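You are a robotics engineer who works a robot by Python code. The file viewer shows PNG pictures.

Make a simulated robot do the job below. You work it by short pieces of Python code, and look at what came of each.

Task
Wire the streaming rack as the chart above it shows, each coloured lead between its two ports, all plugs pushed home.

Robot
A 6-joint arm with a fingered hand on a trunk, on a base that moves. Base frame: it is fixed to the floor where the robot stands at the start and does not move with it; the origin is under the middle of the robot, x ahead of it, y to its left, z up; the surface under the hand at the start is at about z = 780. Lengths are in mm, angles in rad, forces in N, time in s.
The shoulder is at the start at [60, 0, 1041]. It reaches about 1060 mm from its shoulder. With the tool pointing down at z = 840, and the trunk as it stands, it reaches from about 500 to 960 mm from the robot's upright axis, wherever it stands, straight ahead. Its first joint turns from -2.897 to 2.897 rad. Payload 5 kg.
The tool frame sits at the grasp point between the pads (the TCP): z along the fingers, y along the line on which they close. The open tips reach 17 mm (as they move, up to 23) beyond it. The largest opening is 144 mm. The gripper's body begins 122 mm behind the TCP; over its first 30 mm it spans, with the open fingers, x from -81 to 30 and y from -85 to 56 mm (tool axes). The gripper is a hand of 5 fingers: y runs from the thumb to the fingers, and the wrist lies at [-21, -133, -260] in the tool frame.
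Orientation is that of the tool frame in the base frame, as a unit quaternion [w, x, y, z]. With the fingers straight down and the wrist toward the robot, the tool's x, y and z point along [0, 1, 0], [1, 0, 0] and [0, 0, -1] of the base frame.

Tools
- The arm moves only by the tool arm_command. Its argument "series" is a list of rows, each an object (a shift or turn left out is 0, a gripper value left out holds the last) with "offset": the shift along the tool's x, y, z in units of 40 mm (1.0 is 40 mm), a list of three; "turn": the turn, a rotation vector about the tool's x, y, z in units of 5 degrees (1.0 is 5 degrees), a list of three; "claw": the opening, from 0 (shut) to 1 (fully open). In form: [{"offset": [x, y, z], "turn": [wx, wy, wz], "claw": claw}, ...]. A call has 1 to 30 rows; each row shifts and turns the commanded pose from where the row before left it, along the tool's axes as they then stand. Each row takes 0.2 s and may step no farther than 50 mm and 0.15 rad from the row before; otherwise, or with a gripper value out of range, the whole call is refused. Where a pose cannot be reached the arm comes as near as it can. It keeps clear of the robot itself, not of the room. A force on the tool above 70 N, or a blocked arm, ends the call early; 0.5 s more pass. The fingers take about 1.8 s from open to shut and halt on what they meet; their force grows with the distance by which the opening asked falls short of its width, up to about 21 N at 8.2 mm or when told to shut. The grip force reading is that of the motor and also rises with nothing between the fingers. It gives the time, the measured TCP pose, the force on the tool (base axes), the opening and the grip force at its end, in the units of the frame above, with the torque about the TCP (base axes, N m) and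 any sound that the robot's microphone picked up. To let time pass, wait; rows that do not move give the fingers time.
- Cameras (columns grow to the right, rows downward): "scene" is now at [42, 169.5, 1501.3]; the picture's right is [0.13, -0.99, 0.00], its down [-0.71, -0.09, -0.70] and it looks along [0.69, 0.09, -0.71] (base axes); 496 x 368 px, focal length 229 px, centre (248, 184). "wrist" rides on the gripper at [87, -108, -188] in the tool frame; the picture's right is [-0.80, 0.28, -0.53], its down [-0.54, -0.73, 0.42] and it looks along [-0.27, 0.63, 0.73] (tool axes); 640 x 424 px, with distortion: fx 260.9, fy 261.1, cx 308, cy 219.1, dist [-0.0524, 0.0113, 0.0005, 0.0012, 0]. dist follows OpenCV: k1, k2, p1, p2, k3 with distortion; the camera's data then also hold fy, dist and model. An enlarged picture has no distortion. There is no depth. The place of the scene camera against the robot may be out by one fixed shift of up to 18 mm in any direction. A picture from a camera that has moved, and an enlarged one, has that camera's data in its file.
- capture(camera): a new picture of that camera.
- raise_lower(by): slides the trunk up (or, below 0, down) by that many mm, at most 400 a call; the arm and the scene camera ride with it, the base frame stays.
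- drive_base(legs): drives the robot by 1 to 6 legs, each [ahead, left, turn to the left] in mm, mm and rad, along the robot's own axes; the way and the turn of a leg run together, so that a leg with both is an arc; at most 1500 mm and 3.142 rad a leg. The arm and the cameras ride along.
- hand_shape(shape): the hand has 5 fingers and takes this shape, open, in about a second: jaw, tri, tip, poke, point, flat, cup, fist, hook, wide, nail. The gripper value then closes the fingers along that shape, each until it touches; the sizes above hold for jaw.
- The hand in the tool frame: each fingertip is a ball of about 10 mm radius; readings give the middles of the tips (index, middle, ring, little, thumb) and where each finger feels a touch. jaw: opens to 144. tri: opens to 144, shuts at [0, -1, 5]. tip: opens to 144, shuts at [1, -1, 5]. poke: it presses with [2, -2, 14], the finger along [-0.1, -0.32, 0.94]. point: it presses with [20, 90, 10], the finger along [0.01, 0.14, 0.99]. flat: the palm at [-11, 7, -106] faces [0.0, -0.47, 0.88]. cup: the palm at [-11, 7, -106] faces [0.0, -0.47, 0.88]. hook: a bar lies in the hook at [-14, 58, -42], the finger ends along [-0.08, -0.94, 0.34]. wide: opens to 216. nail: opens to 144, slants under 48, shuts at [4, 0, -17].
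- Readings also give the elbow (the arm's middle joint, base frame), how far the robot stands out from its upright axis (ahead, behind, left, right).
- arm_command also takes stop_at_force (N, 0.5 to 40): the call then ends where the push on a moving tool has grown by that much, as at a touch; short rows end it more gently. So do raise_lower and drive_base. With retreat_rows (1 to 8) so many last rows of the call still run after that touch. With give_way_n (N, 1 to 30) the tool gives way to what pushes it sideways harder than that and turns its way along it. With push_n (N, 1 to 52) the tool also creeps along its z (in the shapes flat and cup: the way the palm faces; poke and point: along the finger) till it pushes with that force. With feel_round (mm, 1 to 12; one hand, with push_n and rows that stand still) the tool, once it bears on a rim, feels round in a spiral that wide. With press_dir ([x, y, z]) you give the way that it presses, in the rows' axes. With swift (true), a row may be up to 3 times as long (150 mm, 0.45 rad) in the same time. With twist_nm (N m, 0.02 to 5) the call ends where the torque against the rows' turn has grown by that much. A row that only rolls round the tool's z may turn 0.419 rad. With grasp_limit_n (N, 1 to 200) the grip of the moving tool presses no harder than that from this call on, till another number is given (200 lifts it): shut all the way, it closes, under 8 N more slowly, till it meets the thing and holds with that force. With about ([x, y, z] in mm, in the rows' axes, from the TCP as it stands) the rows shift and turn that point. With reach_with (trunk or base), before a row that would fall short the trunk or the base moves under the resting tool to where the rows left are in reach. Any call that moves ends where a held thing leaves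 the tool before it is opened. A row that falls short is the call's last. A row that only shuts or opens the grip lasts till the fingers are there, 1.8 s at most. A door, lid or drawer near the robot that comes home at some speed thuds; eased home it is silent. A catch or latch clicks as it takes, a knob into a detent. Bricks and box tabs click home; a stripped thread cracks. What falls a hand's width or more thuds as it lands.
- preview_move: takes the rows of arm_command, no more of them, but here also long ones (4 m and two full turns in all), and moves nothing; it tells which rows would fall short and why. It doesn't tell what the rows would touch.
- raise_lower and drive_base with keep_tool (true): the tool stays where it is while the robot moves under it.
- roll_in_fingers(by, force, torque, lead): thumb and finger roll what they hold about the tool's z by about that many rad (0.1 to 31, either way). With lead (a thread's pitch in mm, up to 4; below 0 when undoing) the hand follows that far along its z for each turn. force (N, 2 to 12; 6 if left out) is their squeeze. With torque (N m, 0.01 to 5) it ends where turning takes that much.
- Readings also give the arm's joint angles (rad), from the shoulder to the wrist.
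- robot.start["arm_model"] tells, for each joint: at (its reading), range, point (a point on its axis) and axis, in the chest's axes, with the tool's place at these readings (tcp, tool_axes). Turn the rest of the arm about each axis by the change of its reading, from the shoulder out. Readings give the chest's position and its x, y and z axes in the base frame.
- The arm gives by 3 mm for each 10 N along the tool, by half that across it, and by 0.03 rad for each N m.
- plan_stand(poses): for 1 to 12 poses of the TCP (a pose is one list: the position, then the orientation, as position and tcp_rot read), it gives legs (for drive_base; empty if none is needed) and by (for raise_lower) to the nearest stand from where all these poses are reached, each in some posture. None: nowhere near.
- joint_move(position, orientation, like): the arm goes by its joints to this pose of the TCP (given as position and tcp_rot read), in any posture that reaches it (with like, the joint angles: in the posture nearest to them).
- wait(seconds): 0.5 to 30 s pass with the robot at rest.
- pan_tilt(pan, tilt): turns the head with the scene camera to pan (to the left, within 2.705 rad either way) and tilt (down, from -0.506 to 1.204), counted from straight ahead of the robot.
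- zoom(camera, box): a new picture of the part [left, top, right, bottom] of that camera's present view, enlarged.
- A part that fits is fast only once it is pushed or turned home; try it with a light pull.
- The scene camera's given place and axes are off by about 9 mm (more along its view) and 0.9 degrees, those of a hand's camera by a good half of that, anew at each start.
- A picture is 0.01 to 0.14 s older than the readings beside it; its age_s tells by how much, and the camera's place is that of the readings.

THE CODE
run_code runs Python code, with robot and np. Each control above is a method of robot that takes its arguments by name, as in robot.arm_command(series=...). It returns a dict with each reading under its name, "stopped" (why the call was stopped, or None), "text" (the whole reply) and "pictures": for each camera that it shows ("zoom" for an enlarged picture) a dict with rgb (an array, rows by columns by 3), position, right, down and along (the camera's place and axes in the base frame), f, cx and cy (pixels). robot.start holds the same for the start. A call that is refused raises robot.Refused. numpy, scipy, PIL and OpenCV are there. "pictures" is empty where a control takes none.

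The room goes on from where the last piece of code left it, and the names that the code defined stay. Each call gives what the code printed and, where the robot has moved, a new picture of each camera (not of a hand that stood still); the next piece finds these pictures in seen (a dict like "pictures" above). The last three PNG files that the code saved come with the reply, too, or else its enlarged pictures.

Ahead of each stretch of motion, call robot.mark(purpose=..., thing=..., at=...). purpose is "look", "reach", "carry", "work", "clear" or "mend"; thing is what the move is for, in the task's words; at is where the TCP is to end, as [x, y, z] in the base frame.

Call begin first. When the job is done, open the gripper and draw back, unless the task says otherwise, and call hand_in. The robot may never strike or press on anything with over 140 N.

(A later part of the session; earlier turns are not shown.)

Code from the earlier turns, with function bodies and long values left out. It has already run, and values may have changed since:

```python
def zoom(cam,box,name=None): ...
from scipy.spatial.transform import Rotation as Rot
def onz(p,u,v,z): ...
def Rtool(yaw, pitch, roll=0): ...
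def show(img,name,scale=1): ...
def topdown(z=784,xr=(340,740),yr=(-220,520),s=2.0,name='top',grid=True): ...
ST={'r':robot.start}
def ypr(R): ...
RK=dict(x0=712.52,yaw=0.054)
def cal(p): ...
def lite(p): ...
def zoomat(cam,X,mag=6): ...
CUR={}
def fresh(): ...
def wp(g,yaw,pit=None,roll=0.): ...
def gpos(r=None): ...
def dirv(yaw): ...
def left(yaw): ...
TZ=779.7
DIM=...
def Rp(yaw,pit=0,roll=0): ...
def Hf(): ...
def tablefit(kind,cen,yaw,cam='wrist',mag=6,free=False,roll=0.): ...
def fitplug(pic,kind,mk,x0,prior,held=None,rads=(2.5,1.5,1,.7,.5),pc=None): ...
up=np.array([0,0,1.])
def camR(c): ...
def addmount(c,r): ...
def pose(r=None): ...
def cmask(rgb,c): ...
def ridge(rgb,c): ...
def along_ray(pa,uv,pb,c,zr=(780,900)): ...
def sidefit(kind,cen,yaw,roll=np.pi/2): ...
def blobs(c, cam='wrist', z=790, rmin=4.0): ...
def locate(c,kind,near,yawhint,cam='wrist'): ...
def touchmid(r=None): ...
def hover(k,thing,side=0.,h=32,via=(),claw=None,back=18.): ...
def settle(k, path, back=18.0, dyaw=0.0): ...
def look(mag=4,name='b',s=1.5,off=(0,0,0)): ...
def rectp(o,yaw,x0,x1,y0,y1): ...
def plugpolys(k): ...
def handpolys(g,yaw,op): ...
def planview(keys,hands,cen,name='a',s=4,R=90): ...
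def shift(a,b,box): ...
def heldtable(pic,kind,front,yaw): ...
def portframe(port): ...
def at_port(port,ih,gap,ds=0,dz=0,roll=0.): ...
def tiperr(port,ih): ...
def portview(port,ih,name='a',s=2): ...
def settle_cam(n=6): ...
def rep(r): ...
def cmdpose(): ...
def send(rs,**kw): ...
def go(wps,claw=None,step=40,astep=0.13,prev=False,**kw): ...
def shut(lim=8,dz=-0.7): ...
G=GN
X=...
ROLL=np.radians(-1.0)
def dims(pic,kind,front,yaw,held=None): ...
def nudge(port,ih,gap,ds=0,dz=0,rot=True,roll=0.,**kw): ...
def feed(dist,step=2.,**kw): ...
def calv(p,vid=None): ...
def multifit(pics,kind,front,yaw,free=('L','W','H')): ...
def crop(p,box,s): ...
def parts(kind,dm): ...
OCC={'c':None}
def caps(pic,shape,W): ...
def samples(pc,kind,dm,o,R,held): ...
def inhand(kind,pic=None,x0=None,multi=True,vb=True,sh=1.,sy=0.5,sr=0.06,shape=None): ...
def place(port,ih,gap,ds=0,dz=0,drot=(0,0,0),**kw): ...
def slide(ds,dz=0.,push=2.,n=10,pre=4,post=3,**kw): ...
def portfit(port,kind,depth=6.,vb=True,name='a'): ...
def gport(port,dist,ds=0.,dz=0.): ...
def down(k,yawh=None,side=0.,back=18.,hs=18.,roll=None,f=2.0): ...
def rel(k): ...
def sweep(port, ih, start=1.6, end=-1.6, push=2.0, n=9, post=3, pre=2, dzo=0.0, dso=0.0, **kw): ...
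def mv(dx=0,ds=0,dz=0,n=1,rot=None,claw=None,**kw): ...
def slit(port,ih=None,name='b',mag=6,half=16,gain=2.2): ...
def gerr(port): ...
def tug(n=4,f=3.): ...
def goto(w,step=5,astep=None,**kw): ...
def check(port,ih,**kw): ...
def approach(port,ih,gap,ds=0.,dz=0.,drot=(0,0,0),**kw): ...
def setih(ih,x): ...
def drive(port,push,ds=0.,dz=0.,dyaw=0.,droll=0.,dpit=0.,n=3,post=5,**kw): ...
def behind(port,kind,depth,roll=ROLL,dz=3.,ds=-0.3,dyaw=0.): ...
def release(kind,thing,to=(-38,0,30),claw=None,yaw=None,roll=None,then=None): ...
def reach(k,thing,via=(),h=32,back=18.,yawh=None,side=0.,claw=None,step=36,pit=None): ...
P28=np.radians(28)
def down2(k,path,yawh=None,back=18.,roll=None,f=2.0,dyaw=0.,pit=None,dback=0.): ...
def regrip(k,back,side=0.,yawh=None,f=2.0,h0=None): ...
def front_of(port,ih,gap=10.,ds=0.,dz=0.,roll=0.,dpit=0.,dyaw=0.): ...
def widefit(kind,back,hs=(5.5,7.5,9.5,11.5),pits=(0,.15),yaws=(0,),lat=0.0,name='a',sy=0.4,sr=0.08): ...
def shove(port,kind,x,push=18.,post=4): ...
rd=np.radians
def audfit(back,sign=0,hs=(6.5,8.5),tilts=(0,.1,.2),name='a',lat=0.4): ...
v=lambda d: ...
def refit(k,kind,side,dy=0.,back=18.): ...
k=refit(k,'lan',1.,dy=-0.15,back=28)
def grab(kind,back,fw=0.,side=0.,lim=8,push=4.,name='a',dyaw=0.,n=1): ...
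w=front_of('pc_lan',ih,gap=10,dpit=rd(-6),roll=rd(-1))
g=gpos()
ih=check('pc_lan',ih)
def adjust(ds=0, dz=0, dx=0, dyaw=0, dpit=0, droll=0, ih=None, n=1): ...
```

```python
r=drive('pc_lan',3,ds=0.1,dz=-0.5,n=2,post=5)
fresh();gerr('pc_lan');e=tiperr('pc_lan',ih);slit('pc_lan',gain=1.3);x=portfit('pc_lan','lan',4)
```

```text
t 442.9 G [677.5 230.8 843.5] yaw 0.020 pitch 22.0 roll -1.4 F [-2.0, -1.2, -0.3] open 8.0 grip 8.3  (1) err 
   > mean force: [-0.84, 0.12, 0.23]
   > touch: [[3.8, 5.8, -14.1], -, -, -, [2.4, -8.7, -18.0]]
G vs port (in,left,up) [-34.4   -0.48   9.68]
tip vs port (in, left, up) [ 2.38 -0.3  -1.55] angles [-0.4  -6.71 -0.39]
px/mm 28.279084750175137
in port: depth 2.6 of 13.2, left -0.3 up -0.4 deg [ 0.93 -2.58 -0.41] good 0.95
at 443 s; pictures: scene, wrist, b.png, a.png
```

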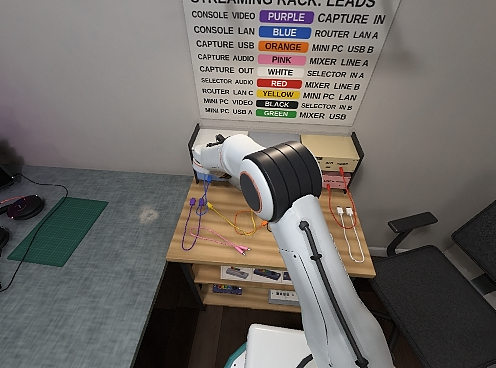

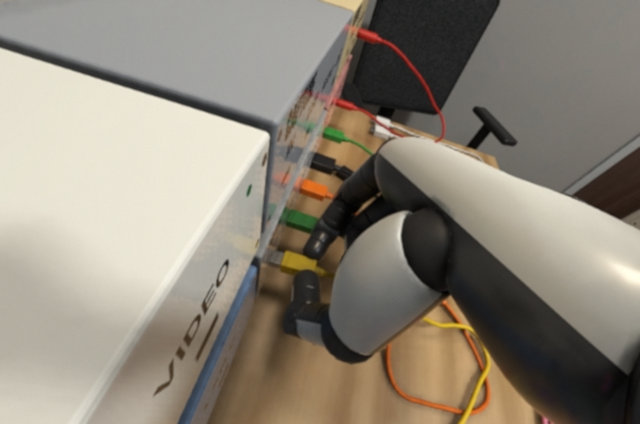

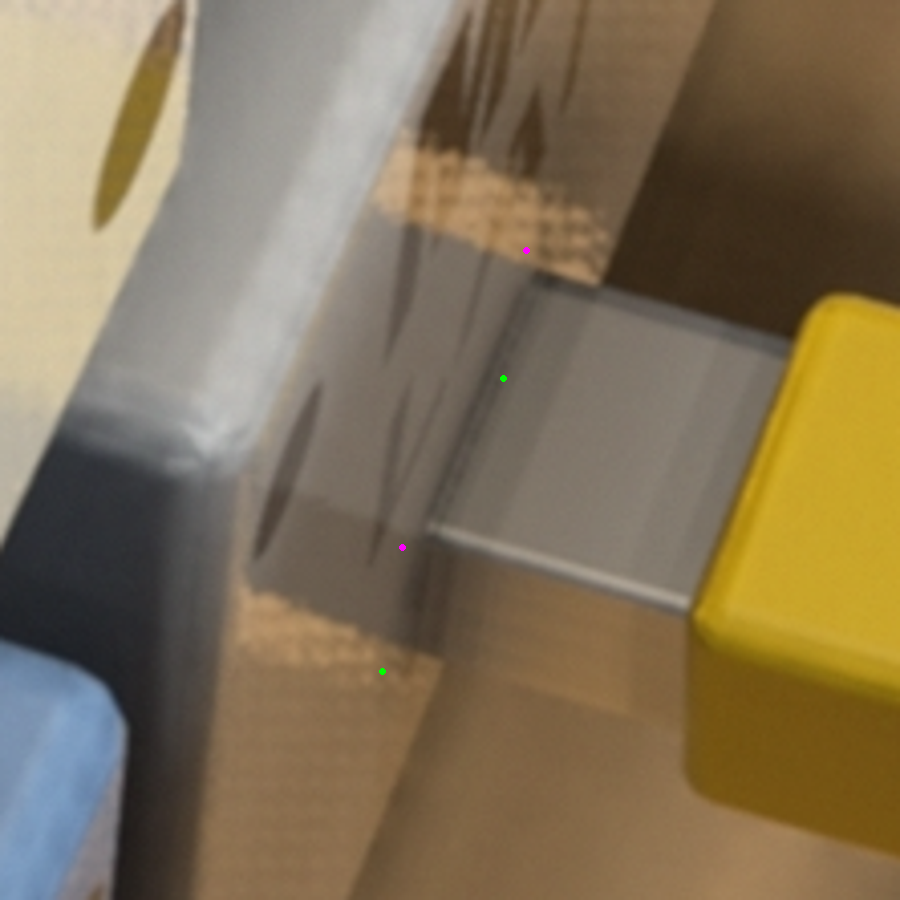

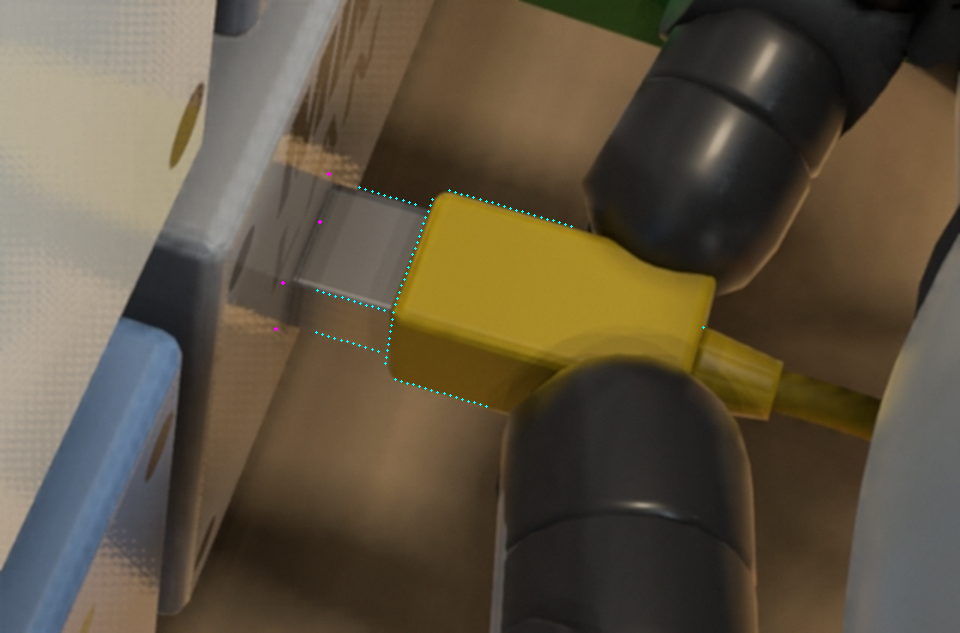

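```python
r=drive('pc_lan',8,dz=-1.6,droll=rd(-4.5),dpit=rd(3),n=5,post=3,grasp_limit_n=200)
fresh();gerr('pc_lan');x=portfit('pc_lan','lan',6)
```

```text
t 444.6 G [679.9 231.7 842.2] yaw 0.017 pitch 25.3 roll -5.7 F [-6.3, -0.7, -0.7] open 7.6 grip 21.3  (1) err 
   > mean force: [-8.51, 0.45, 0.22]
   > touch: [[3.3, 5.6, -15.0], -, -, -, [-1.0, -9.0, -10.9]]
G vs port (in,left,up) [-32.     0.3    8.39]
in port: depth 4.7 of 13.2, left 0.2 up -1.0 deg [ 1.76 -1.06 -0.84] good 0.99
at 445 s; pictures: scene, wrist, a.png
```

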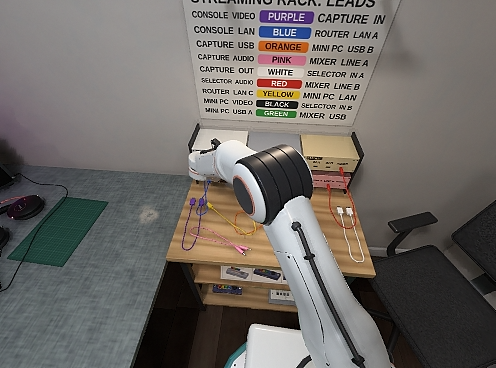

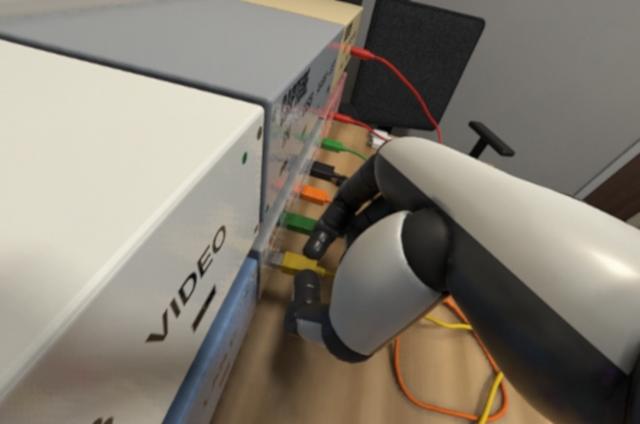

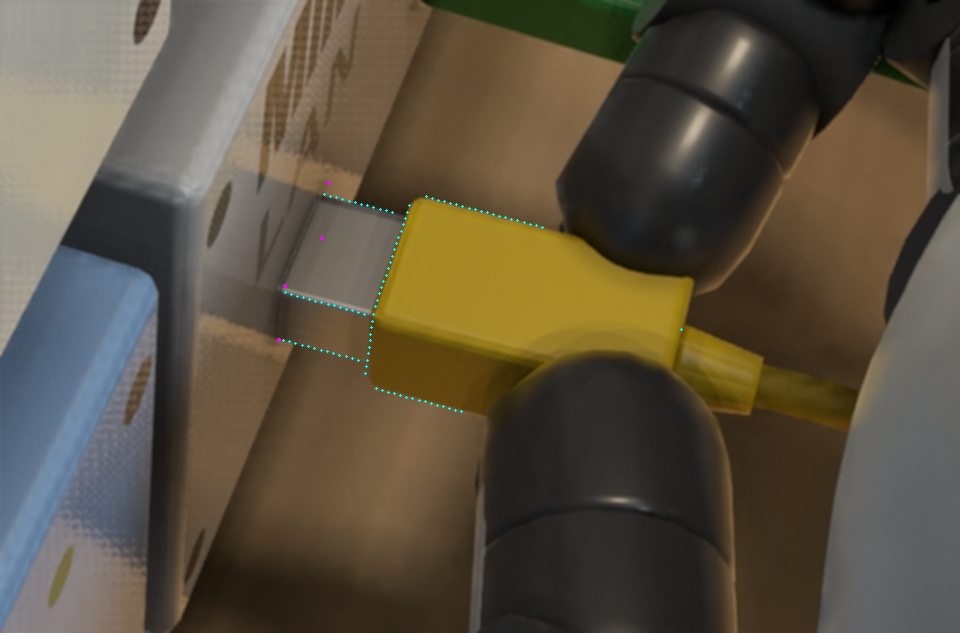

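```python
r=drive('pc_lan',14,dz=-0.5,ds=0.3,n=1,post=4)
fresh();gerr('pc_lan');x=portfit('pc_lan','lan',7)
```

```text
t 446.0 G [680.9 231.  840.8] yaw 0.015 pitch 25.3 roll -5.8 F [-13.9, -1.3, 1.0] open 7.7 grip 21.4  (1) err 
   > mean force: [-12.84, -0.95, 0.31]
   > touch: [[3.3, 6.2, -14.0], -, -, -, [-2.5, -9.4, -10.6]]
G vs port (in,left,up) [-31.07  -0.41   7.03]
in port: depth 5.2 of 13.2, left 0.0 up -1.1 deg [ 1.72 -0.44 -0.65] good 0.98
at 446 s; pictures: scene, wrist, a.png
```

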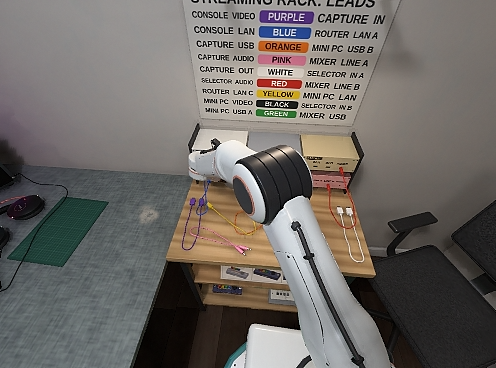

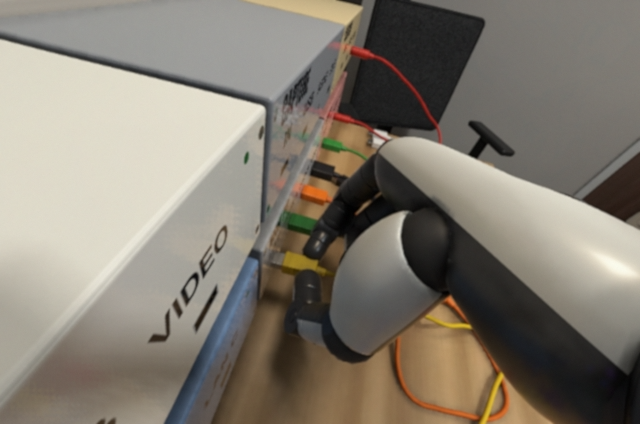

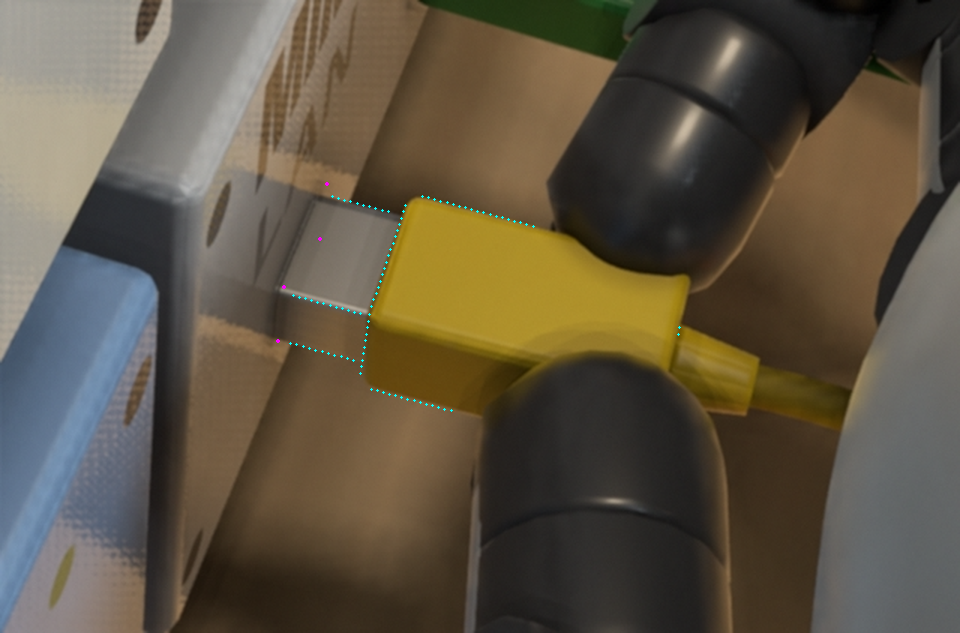

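```python
PIT=rd(24)
robot.mark(purpose='work',thing='yellow plug: push home from behind',at=[float(x) for x in wp(gport('pc_lan',36,0,5),RK['yaw'])[0]])
r=behind('pc_lan','lan',5.2,roll=rd(-10),dyaw=-0.02,dz=4.0,ds=0)
x=portfit('pc_lan','lan',5.2);gerr('pc_lan')
```

```text
t 447.9 G [679.5 231.2 841.1] yaw 0.020 pitch 25.2 roll -6.0 F [-0.3, -0.4, 0.9] open 21.9 grip 0.1  (1) err [5.1 0.4 0.3]
G vs port (in,left,up) [-32.39  -0.22   7.35]
t 449.0 G [664.2 230.  837.2] yaw 0.035 pitch 24.1 roll -9.8 F [0.5, -0.4, 0.1] open 21.8 grip 0.2  (1) err [-0.2 -0.5 -0.6]
in port: depth 7.8 of 13.2, left 0.5 up -0.4 deg [-1.17  2.6  -0.08] good 0.20
G vs port (in,left,up) [-47.71  -0.57   3.43]
at 449 s; pictures: scene, wrist, a.png
```

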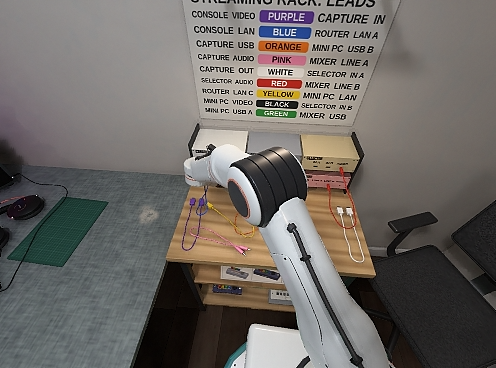

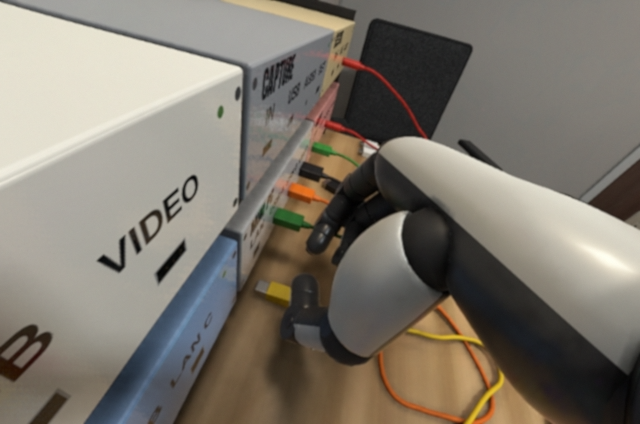

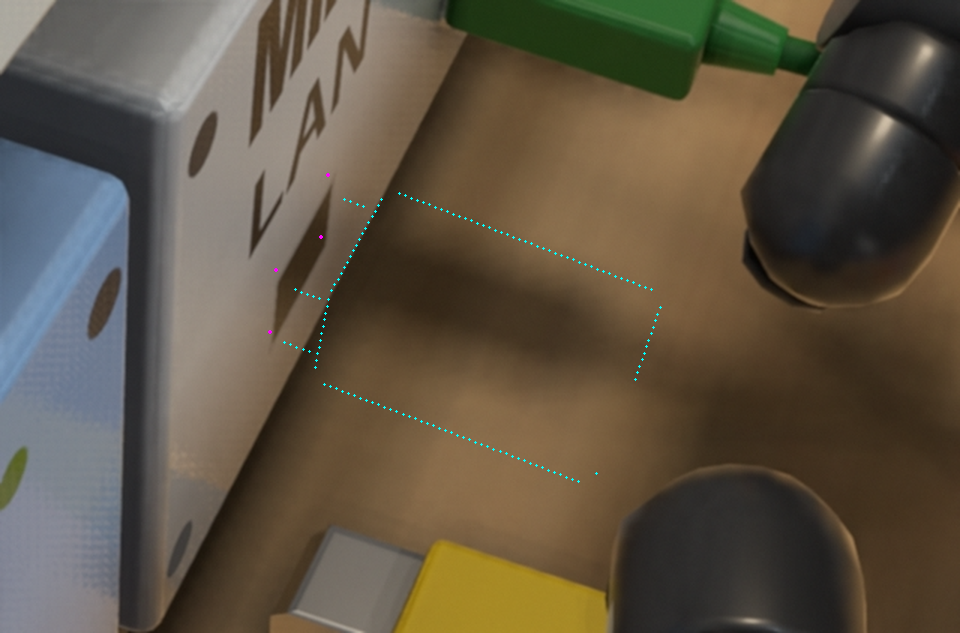

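```python
fresh();OCC['c']=None
p=zoom('wrist',[220,220,400,340]);show(p['rgb'],'b',1.4)
X=onz(cal(CUR['wrist']),(277,293),TZ+13) if True else None
print(X)
k=tablefit('lan',(X[0]-8,X[1]),0.05,free=True);show(np.array(k['im']),'a',1.3)
topdown(xr=(370,740),yr=(100,520),s=2.2,name='c')
```

```text
Traceback (most recent call last):
  File "code226", line 3, in <module>
    X=onz(cal(CUR['wrist']),(277,293),TZ+13) if True else None
      ~~~^^^^^^^^^^^^^^^^^^^^^^^^^^^^^^^^^^^
TypeError: onz() missing 1 required positional argument: 'z'
at 449 s; pictures: b.png
```

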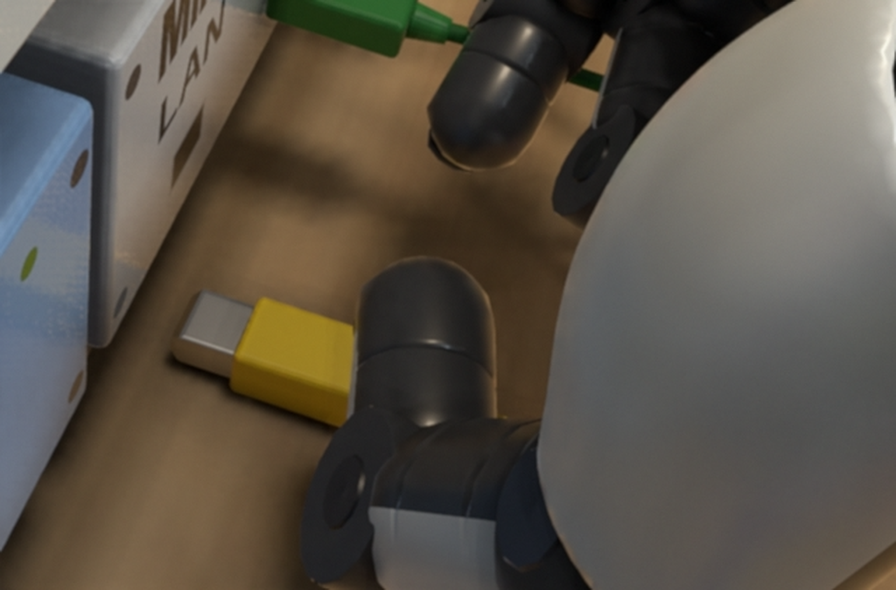

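```python
X=onz(cal(CUR['wrist']),279,291,TZ+13)
print(X)
OCC['c']=caps(zoomat('wrist',X,6),'nail',21)
OCC['c']=None
k=tablefit('lan',(X[0]-3,X[1]),0.05);show(np.array(k['im']),'a',1.3);rel(k)
topdown(xr=(370,740),yr=(100,520),s=2.2,name='c')
```

```text
[684.28 236.35 792.7 ]
lan front [694.8  236.04 786.27] yaw 0.039 pitch -0.8 roll 0.0 good 0.86
G vs plug: back 30.8 left -4.8 dyaw -0.004
at 449 s; pictures: a.png, c.png
```

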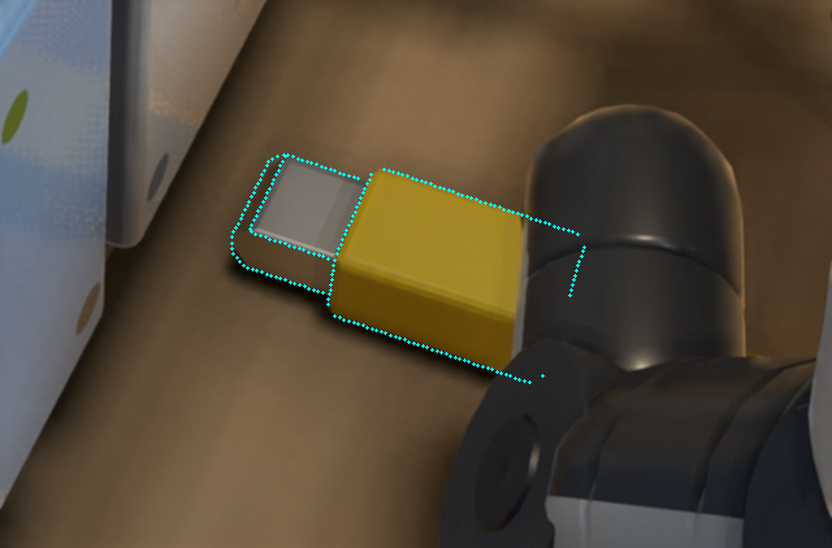

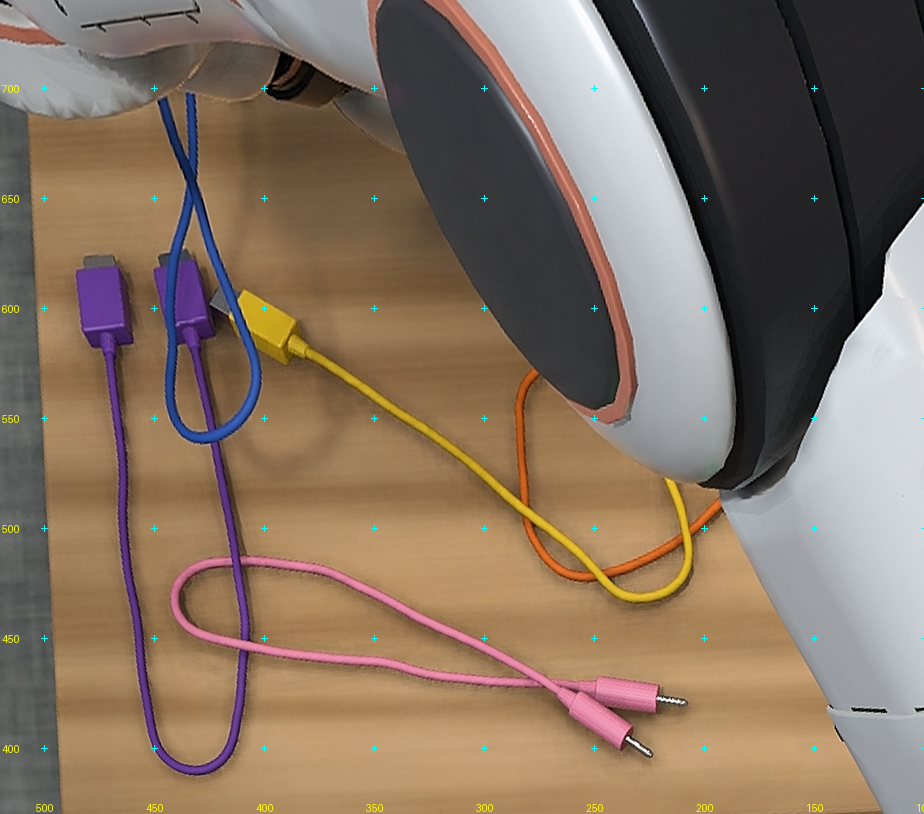

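```python
PIT=P28
g=k['front']-25*dirv(k['yaw'])
robot.mark(purpose='mend',thing='yellow plug that fell from the port',at=[float(g[0]),float(g[1]),776.])
g[2]=TZ
r=go([wp(g+up*42+left(k['yaw'])*1,k['yaw'],rd(27),roll=rd(-4)),wp(g+up*26+left(k['yaw'])*1,k['yaw'],P28,roll=ROLL)],step=8,astep=0.06,claw=25)
fresh();k=tablefit('lan',k['front']-14*dirv(k['yaw']),k['yaw']);rel(k);show(np.array(k['im']),'a',1.2)
```

```text
t 450.6 G [668.5 238.4 808.1] yaw 0.043 pitch 27.9 roll -1.2 F [-0.7, 1.5, 1.7] open 25.1 grip 0.1  (1) err [-1.3  2.3  2.4]
lan front [696.81 235.67 786.41] yaw 0.070 pitch 0.1 roll 0.1 good 0.90
G vs plug: back 28.0 left 4.7 dyaw -0.027
at 451 s; pictures: scene, wrist, a.png
```

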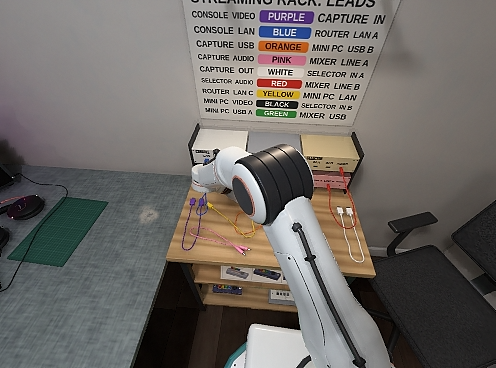

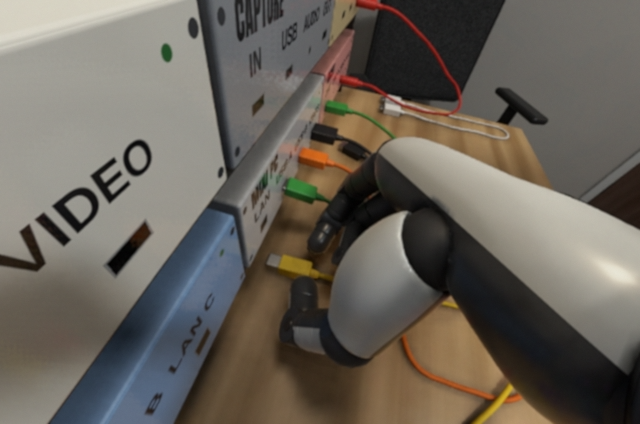

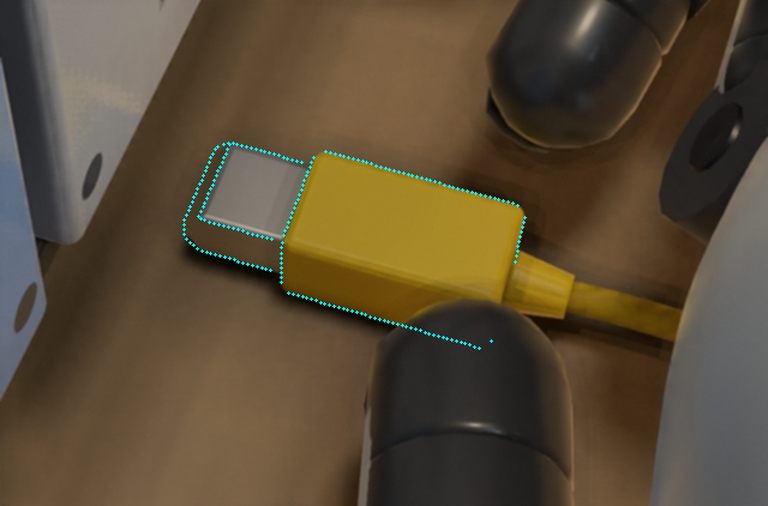

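```python
r=down2(k,[(0,20)],yawh=0.04,back=25.,pit=P28)
k=refit(k,'lan',0.,back=25)
```

```text
t 451.8 G [669.6 233.5 802.6] yaw 0.039 pitch 27.8 roll -1.7 F [-1.0, 1.4, 1.6] open 24.7 grip 0.1 STOP (1) err 
   > stopped in row 4: the force on the tool changed by as much as was asked
height 22.9
lan front [696.72 235.01 786.26] yaw 0.079 pitch 0.5 roll 0.0 good 0.87
G vs plug: back 27.1 left 0.7 dyaw -0.040
at 452 s; pictures: scene, wrist, a.png
```

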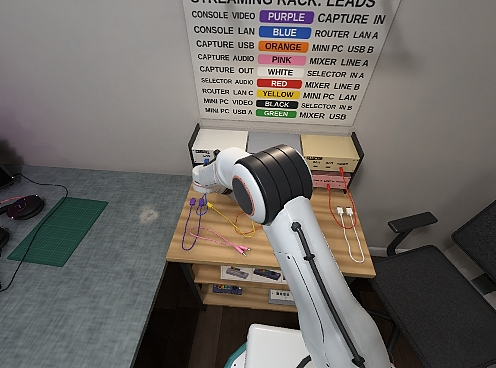

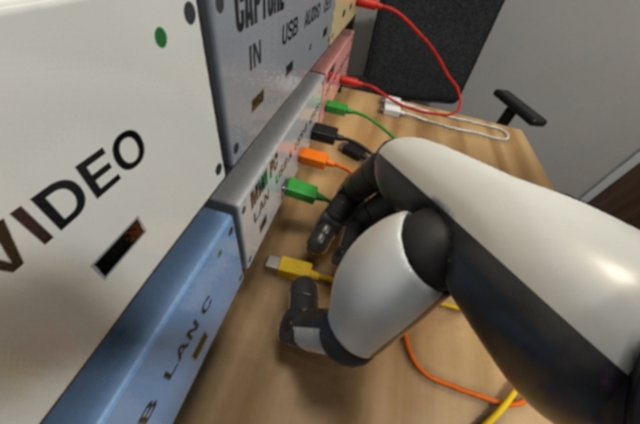

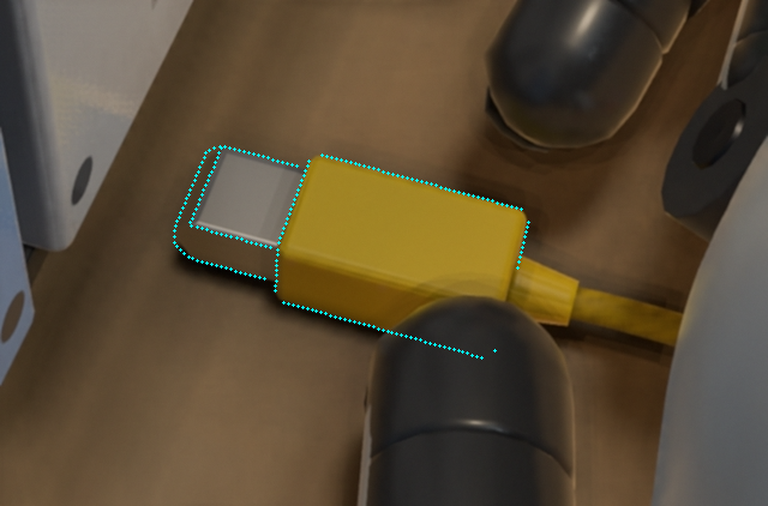

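```python
ST['cmd']=None
g=k['front']-24.5*dirv(k['yaw']);g[2]=TZ
r=go([wp(g+up*19,-0.10,P28,roll=ROLL),wp(g+up*8,-0.12,P28,roll=ROLL)],step=3,astep=0.05,stop_at_force=3.0,claw=23);print('height',round(gpos()[2]-TZ,1))
k=refit(k,'lan',0.,dy=0.15,back=25)
```

```text
t 454.1 G [673.  234.3 791.8] yaw -0.120 pitch 27.8 roll -0.2 F [0.2, 0.5, 3.0] open 22.3 grip 0.1 STOP (1) err 
   > touch: [[-3.0, 15.2, -6.7], -, -, -, [-1.7, -14.7, -6.6]]
   > stopped in row 8: the force on the tool changed by as much as was asked
height 12.1
lan front [696.98 236.38 786.31] yaw 0.078 pitch 0.1 roll 0.1 good 0.91
G vs plug: back 24.1 left -0.2 dyaw -0.198
at 454 s; pictures: scene, wrist, a.png
```

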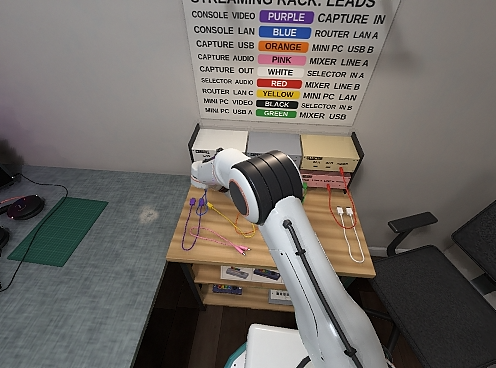

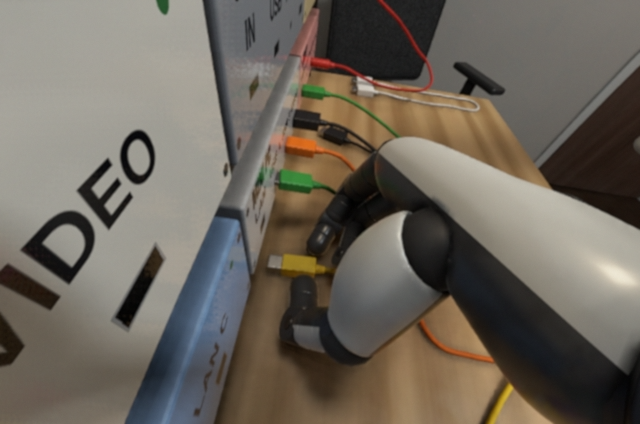

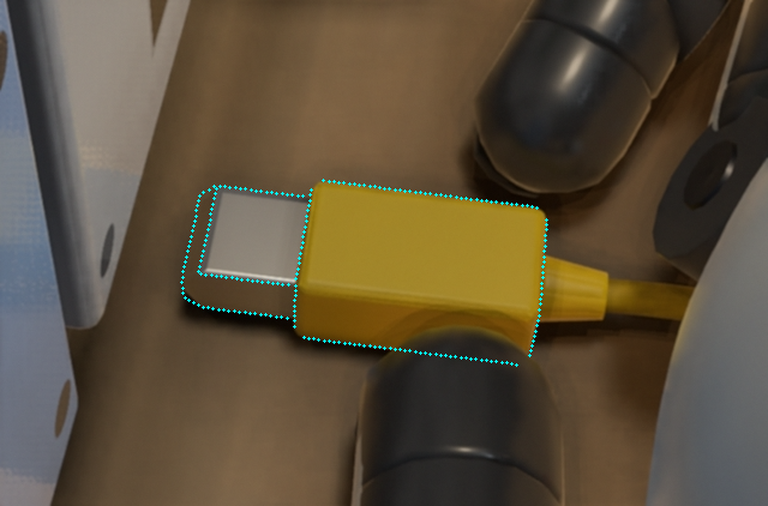

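```python
p=zoomat('wrist',gport('pc_a',5),6);show(p['rgb'],'b',1.4)
p=zoomat('wrist',gport('pc_vid',5),6);show(p['rgb'],'c',1.4)
x=portfit('pc_a','usb',8.5)
```

```text
in port: depth 7.4 of 9.2, left -0.5 up -1.6 deg [6.18 7.33 2.18] good 0.93
at 454 s; pictures: b.png, c.png, a.png
```

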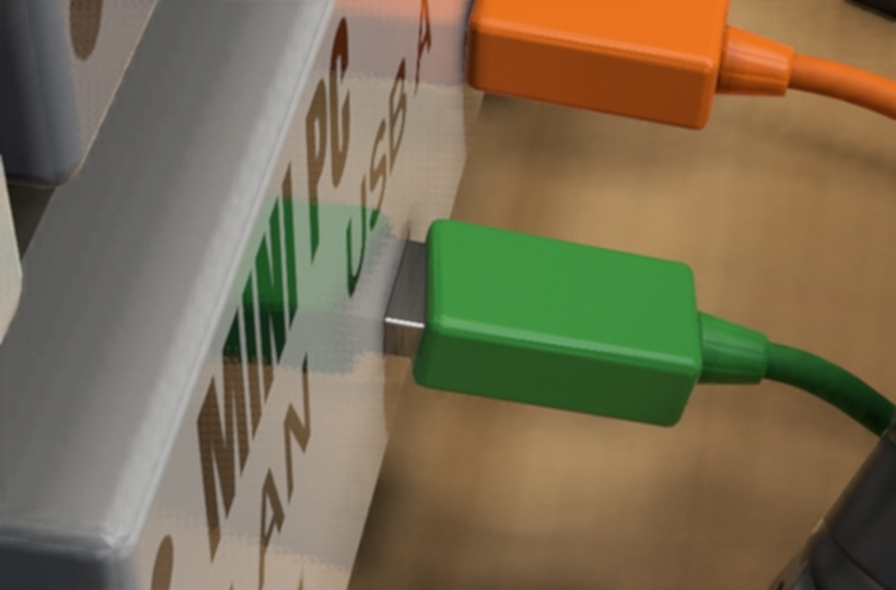

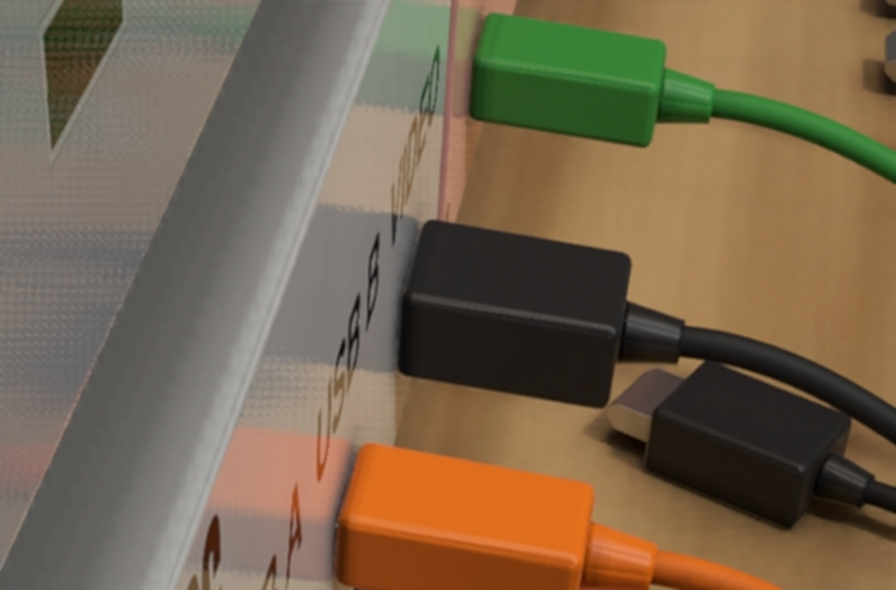

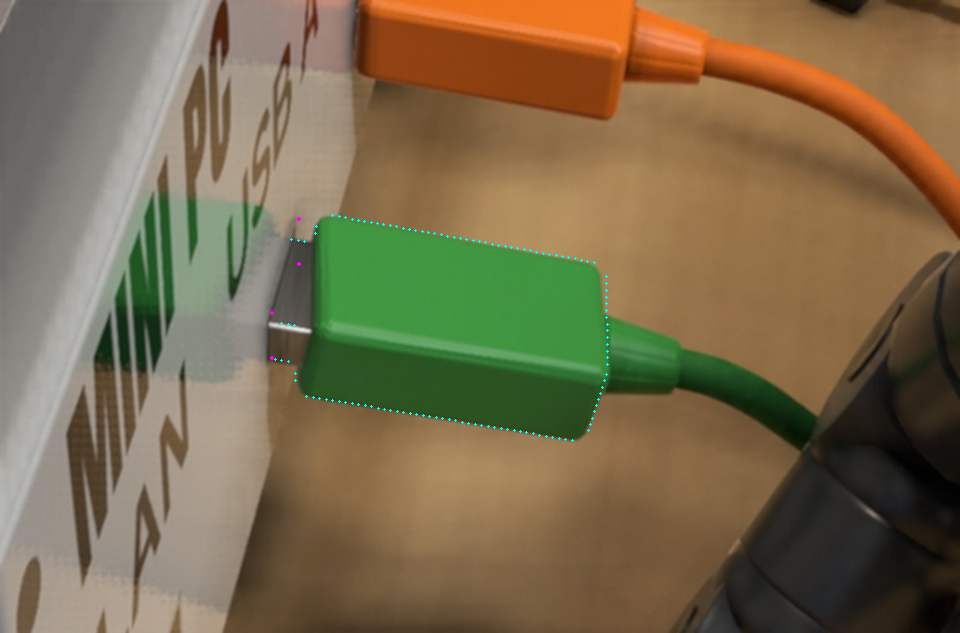

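```python
ih=grab('lan',24,fw=0.3,side=0.,dyaw=0.0,lim=8,push=4)
```

```text
t 455.4 G [672.6 233.9 791.6] yaw -0.122 pitch 27.8 roll -0.2 F [-2.4, 0.3, 5.0] open 12.6 grip 8.2  (1) err 
   > mean force: [-0.97, -0.03, 3.49]
   > touch: [[1.7, 6.7, -14.2], -, -, -, [-0.9, -16.2, -10.1]]
height 11.9 [3.8, 14.4, -16.0] [2.9, -18.4, -17.9]
inhand [-23.1   -0.29   5.23] deg [9.19 0.12 0.89] good 0.96
at 456 s; pictures: scene, wrist, a.png
```

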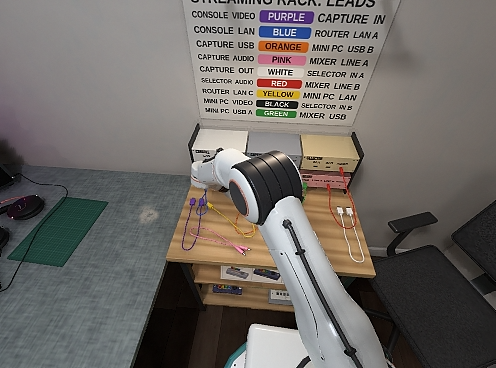

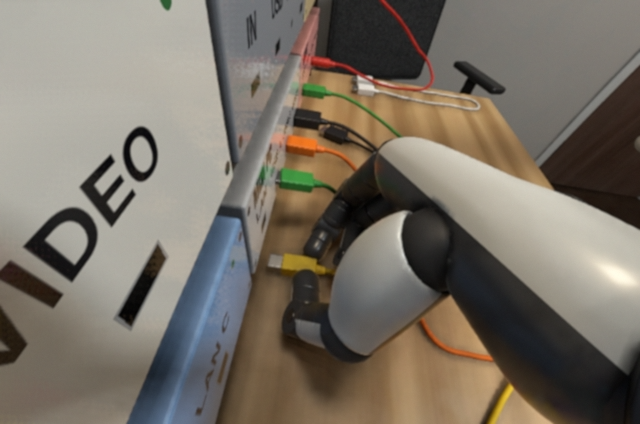

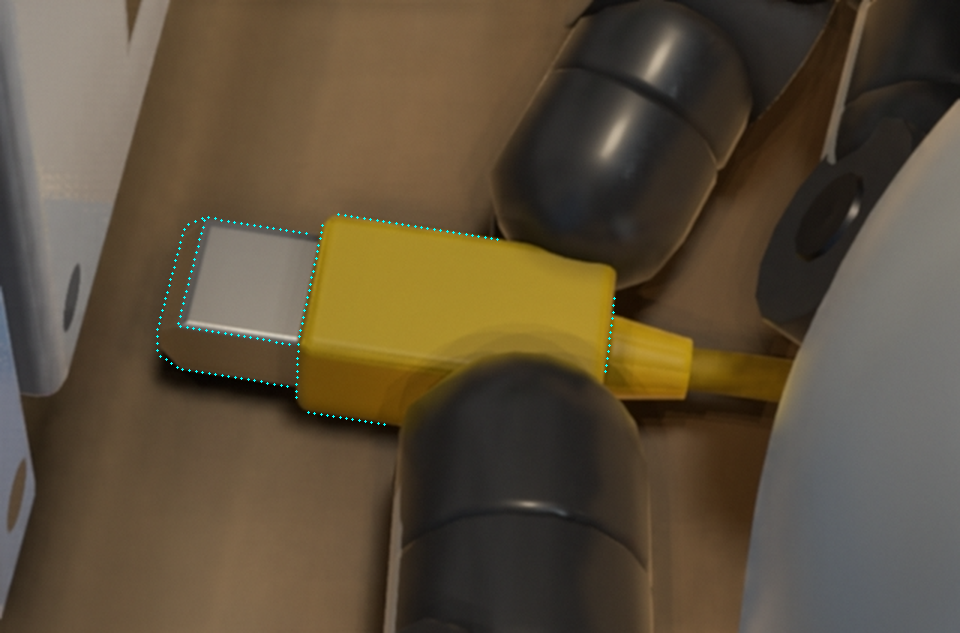

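```python
w=front_of('pc_lan',ih,gap=9,dpit=rd(-4),dyaw=-0.13,roll=0.)
robot.mark(purpose='carry',thing='yellow plug to the mini PC LAN port',at=[float(x) for x in w[0]])
g=gpos();ST['cmd']=None
r=go([wp(g+[-8,3,10],-0.12,roll=ROLL),wp(g+[-11,4,30],-0.10,rd(26),roll=ROLL),w],step=9,astep=0.08,grasp_limit_n=10)
ih=inhand('lan',x0=ih['x']*[1,0,1,.5,0,1]);show(np.array(ih['im']),'a',1.0);e=tiperr('pc_lan',ih);slit('pc_lan',gain=1.3)
x=portfit('pc_a','usb',8.,name='c')
```

```text
t 457.7 G [667.2 228.6 840. ] yaw -0.078 pitch 24.5 roll -1.2 F [0.1, -0.8, -1.0] open 8.6 grip 4.1  (1) err [ 0.8  0.  -1. ]
   > touch: [[3.5, 6.1, -15.8], -, -, -, [5.0, -8.6, -17.0]]
inhand [-23.44  -0.11   5.62] deg [ 8.88 -0.26 -0.35] good 0.96
tip vs port (in, left, up) [-7.96 -0.97 -2.82] angles [ 1.54 -3.89 -1.04]
px/mm 28.13582267693545
in port: depth 6.1 of 9.2, left -0.1 up -2.1 deg [7.71 4.66 1.44] good 0.98
at 458 s; pictures: scene, wrist, a.png, b.png, c.png
```

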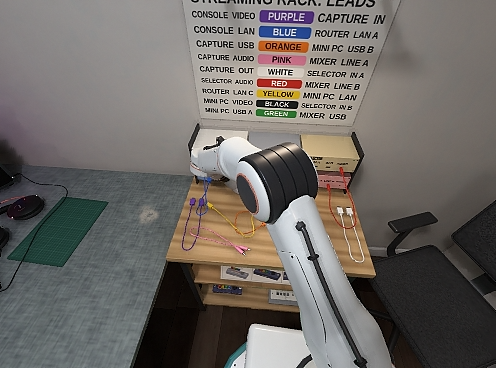

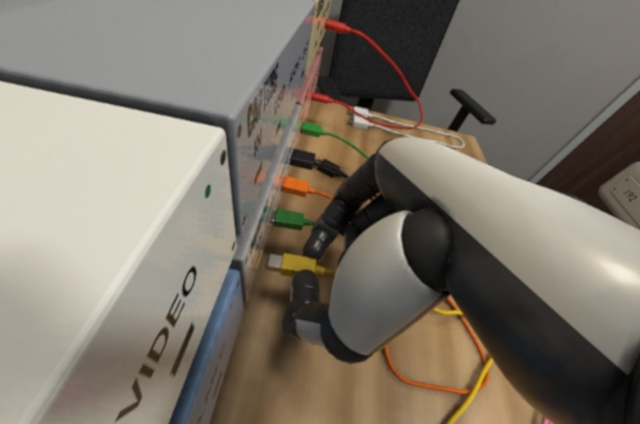

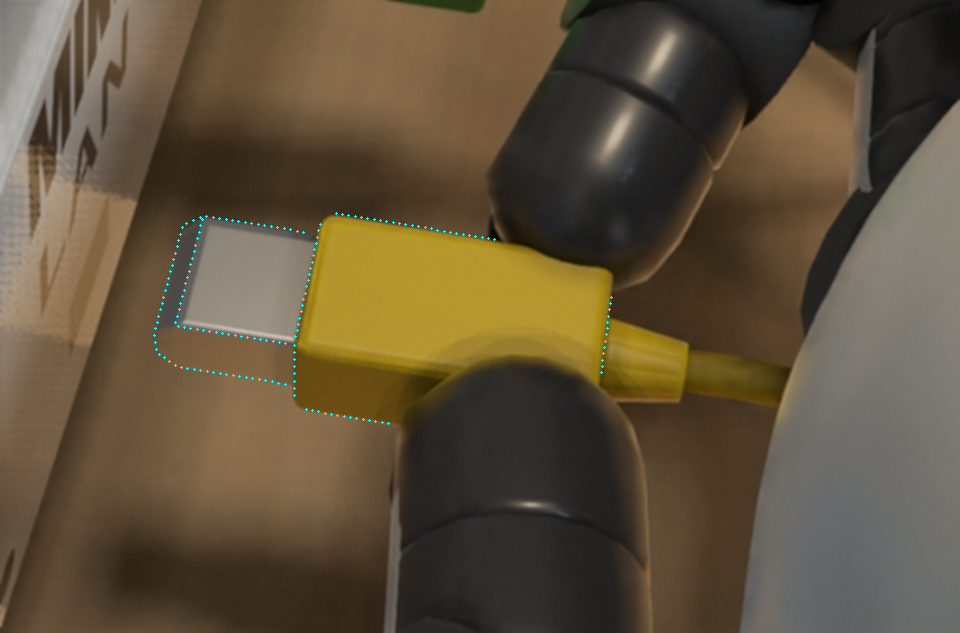

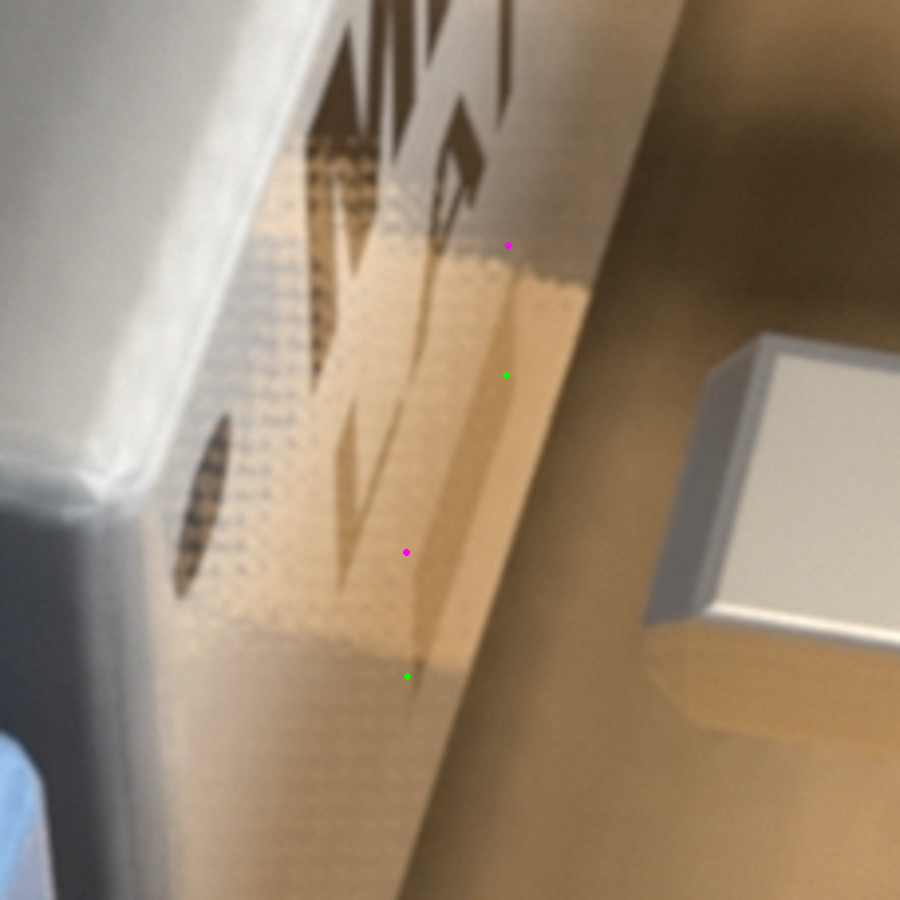

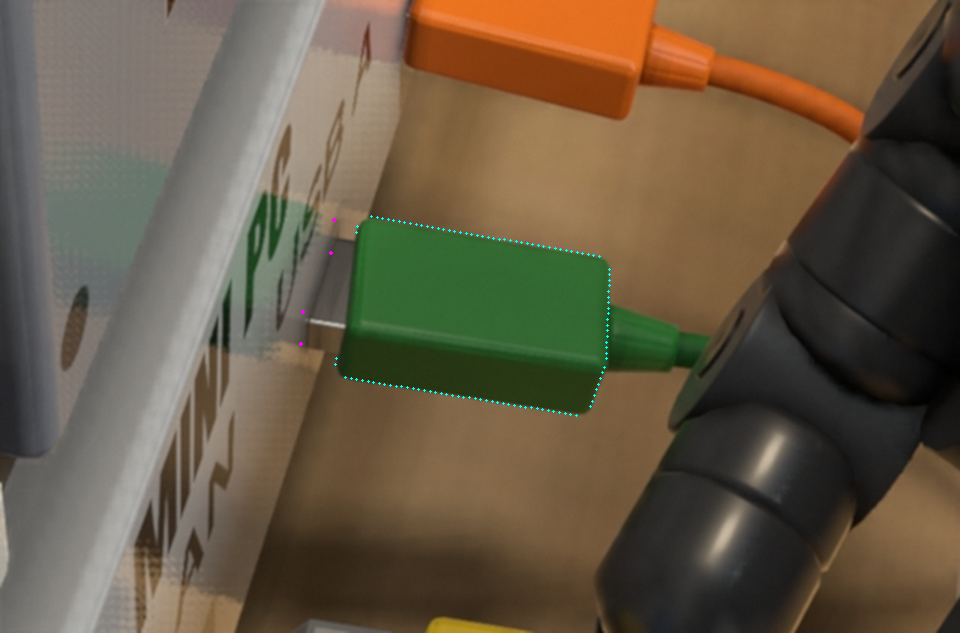

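```python
robot.mark(purpose='work',thing='yellow plug into the mini PC LAN port',at=[float(x) for x in pose()[0]+dirv(RK['yaw'])*15])
r=adjust(dx=6.0,ds=0.6,dz=1.2,dyaw=-0.01,droll=rd(0.4),ih=ih,n=2)
fresh();e=tiperr('pc_lan',ih);slit('pc_lan',gain=1.3)
```

```text
t 458.7 G [674.7 230.  840.6] yaw -0.090 pitch 24.3 roll -0.8 F [0.7, -0.6, 0.4] open 8.6 grip 4.6  (1) err [ 2.4  0.3 -1.6]
   > touch: [[3.7, 5.6, -16.5], -, -, -, [4.9, -9.6, -16.6]]
tip vs port (in, left, up) [-0.37 -0.25 -2.33] angles [ 0.93 -4.07 -0.58]
px/mm 28.257470769662945
at 459 s; pictures: scene, wrist, b.png
```

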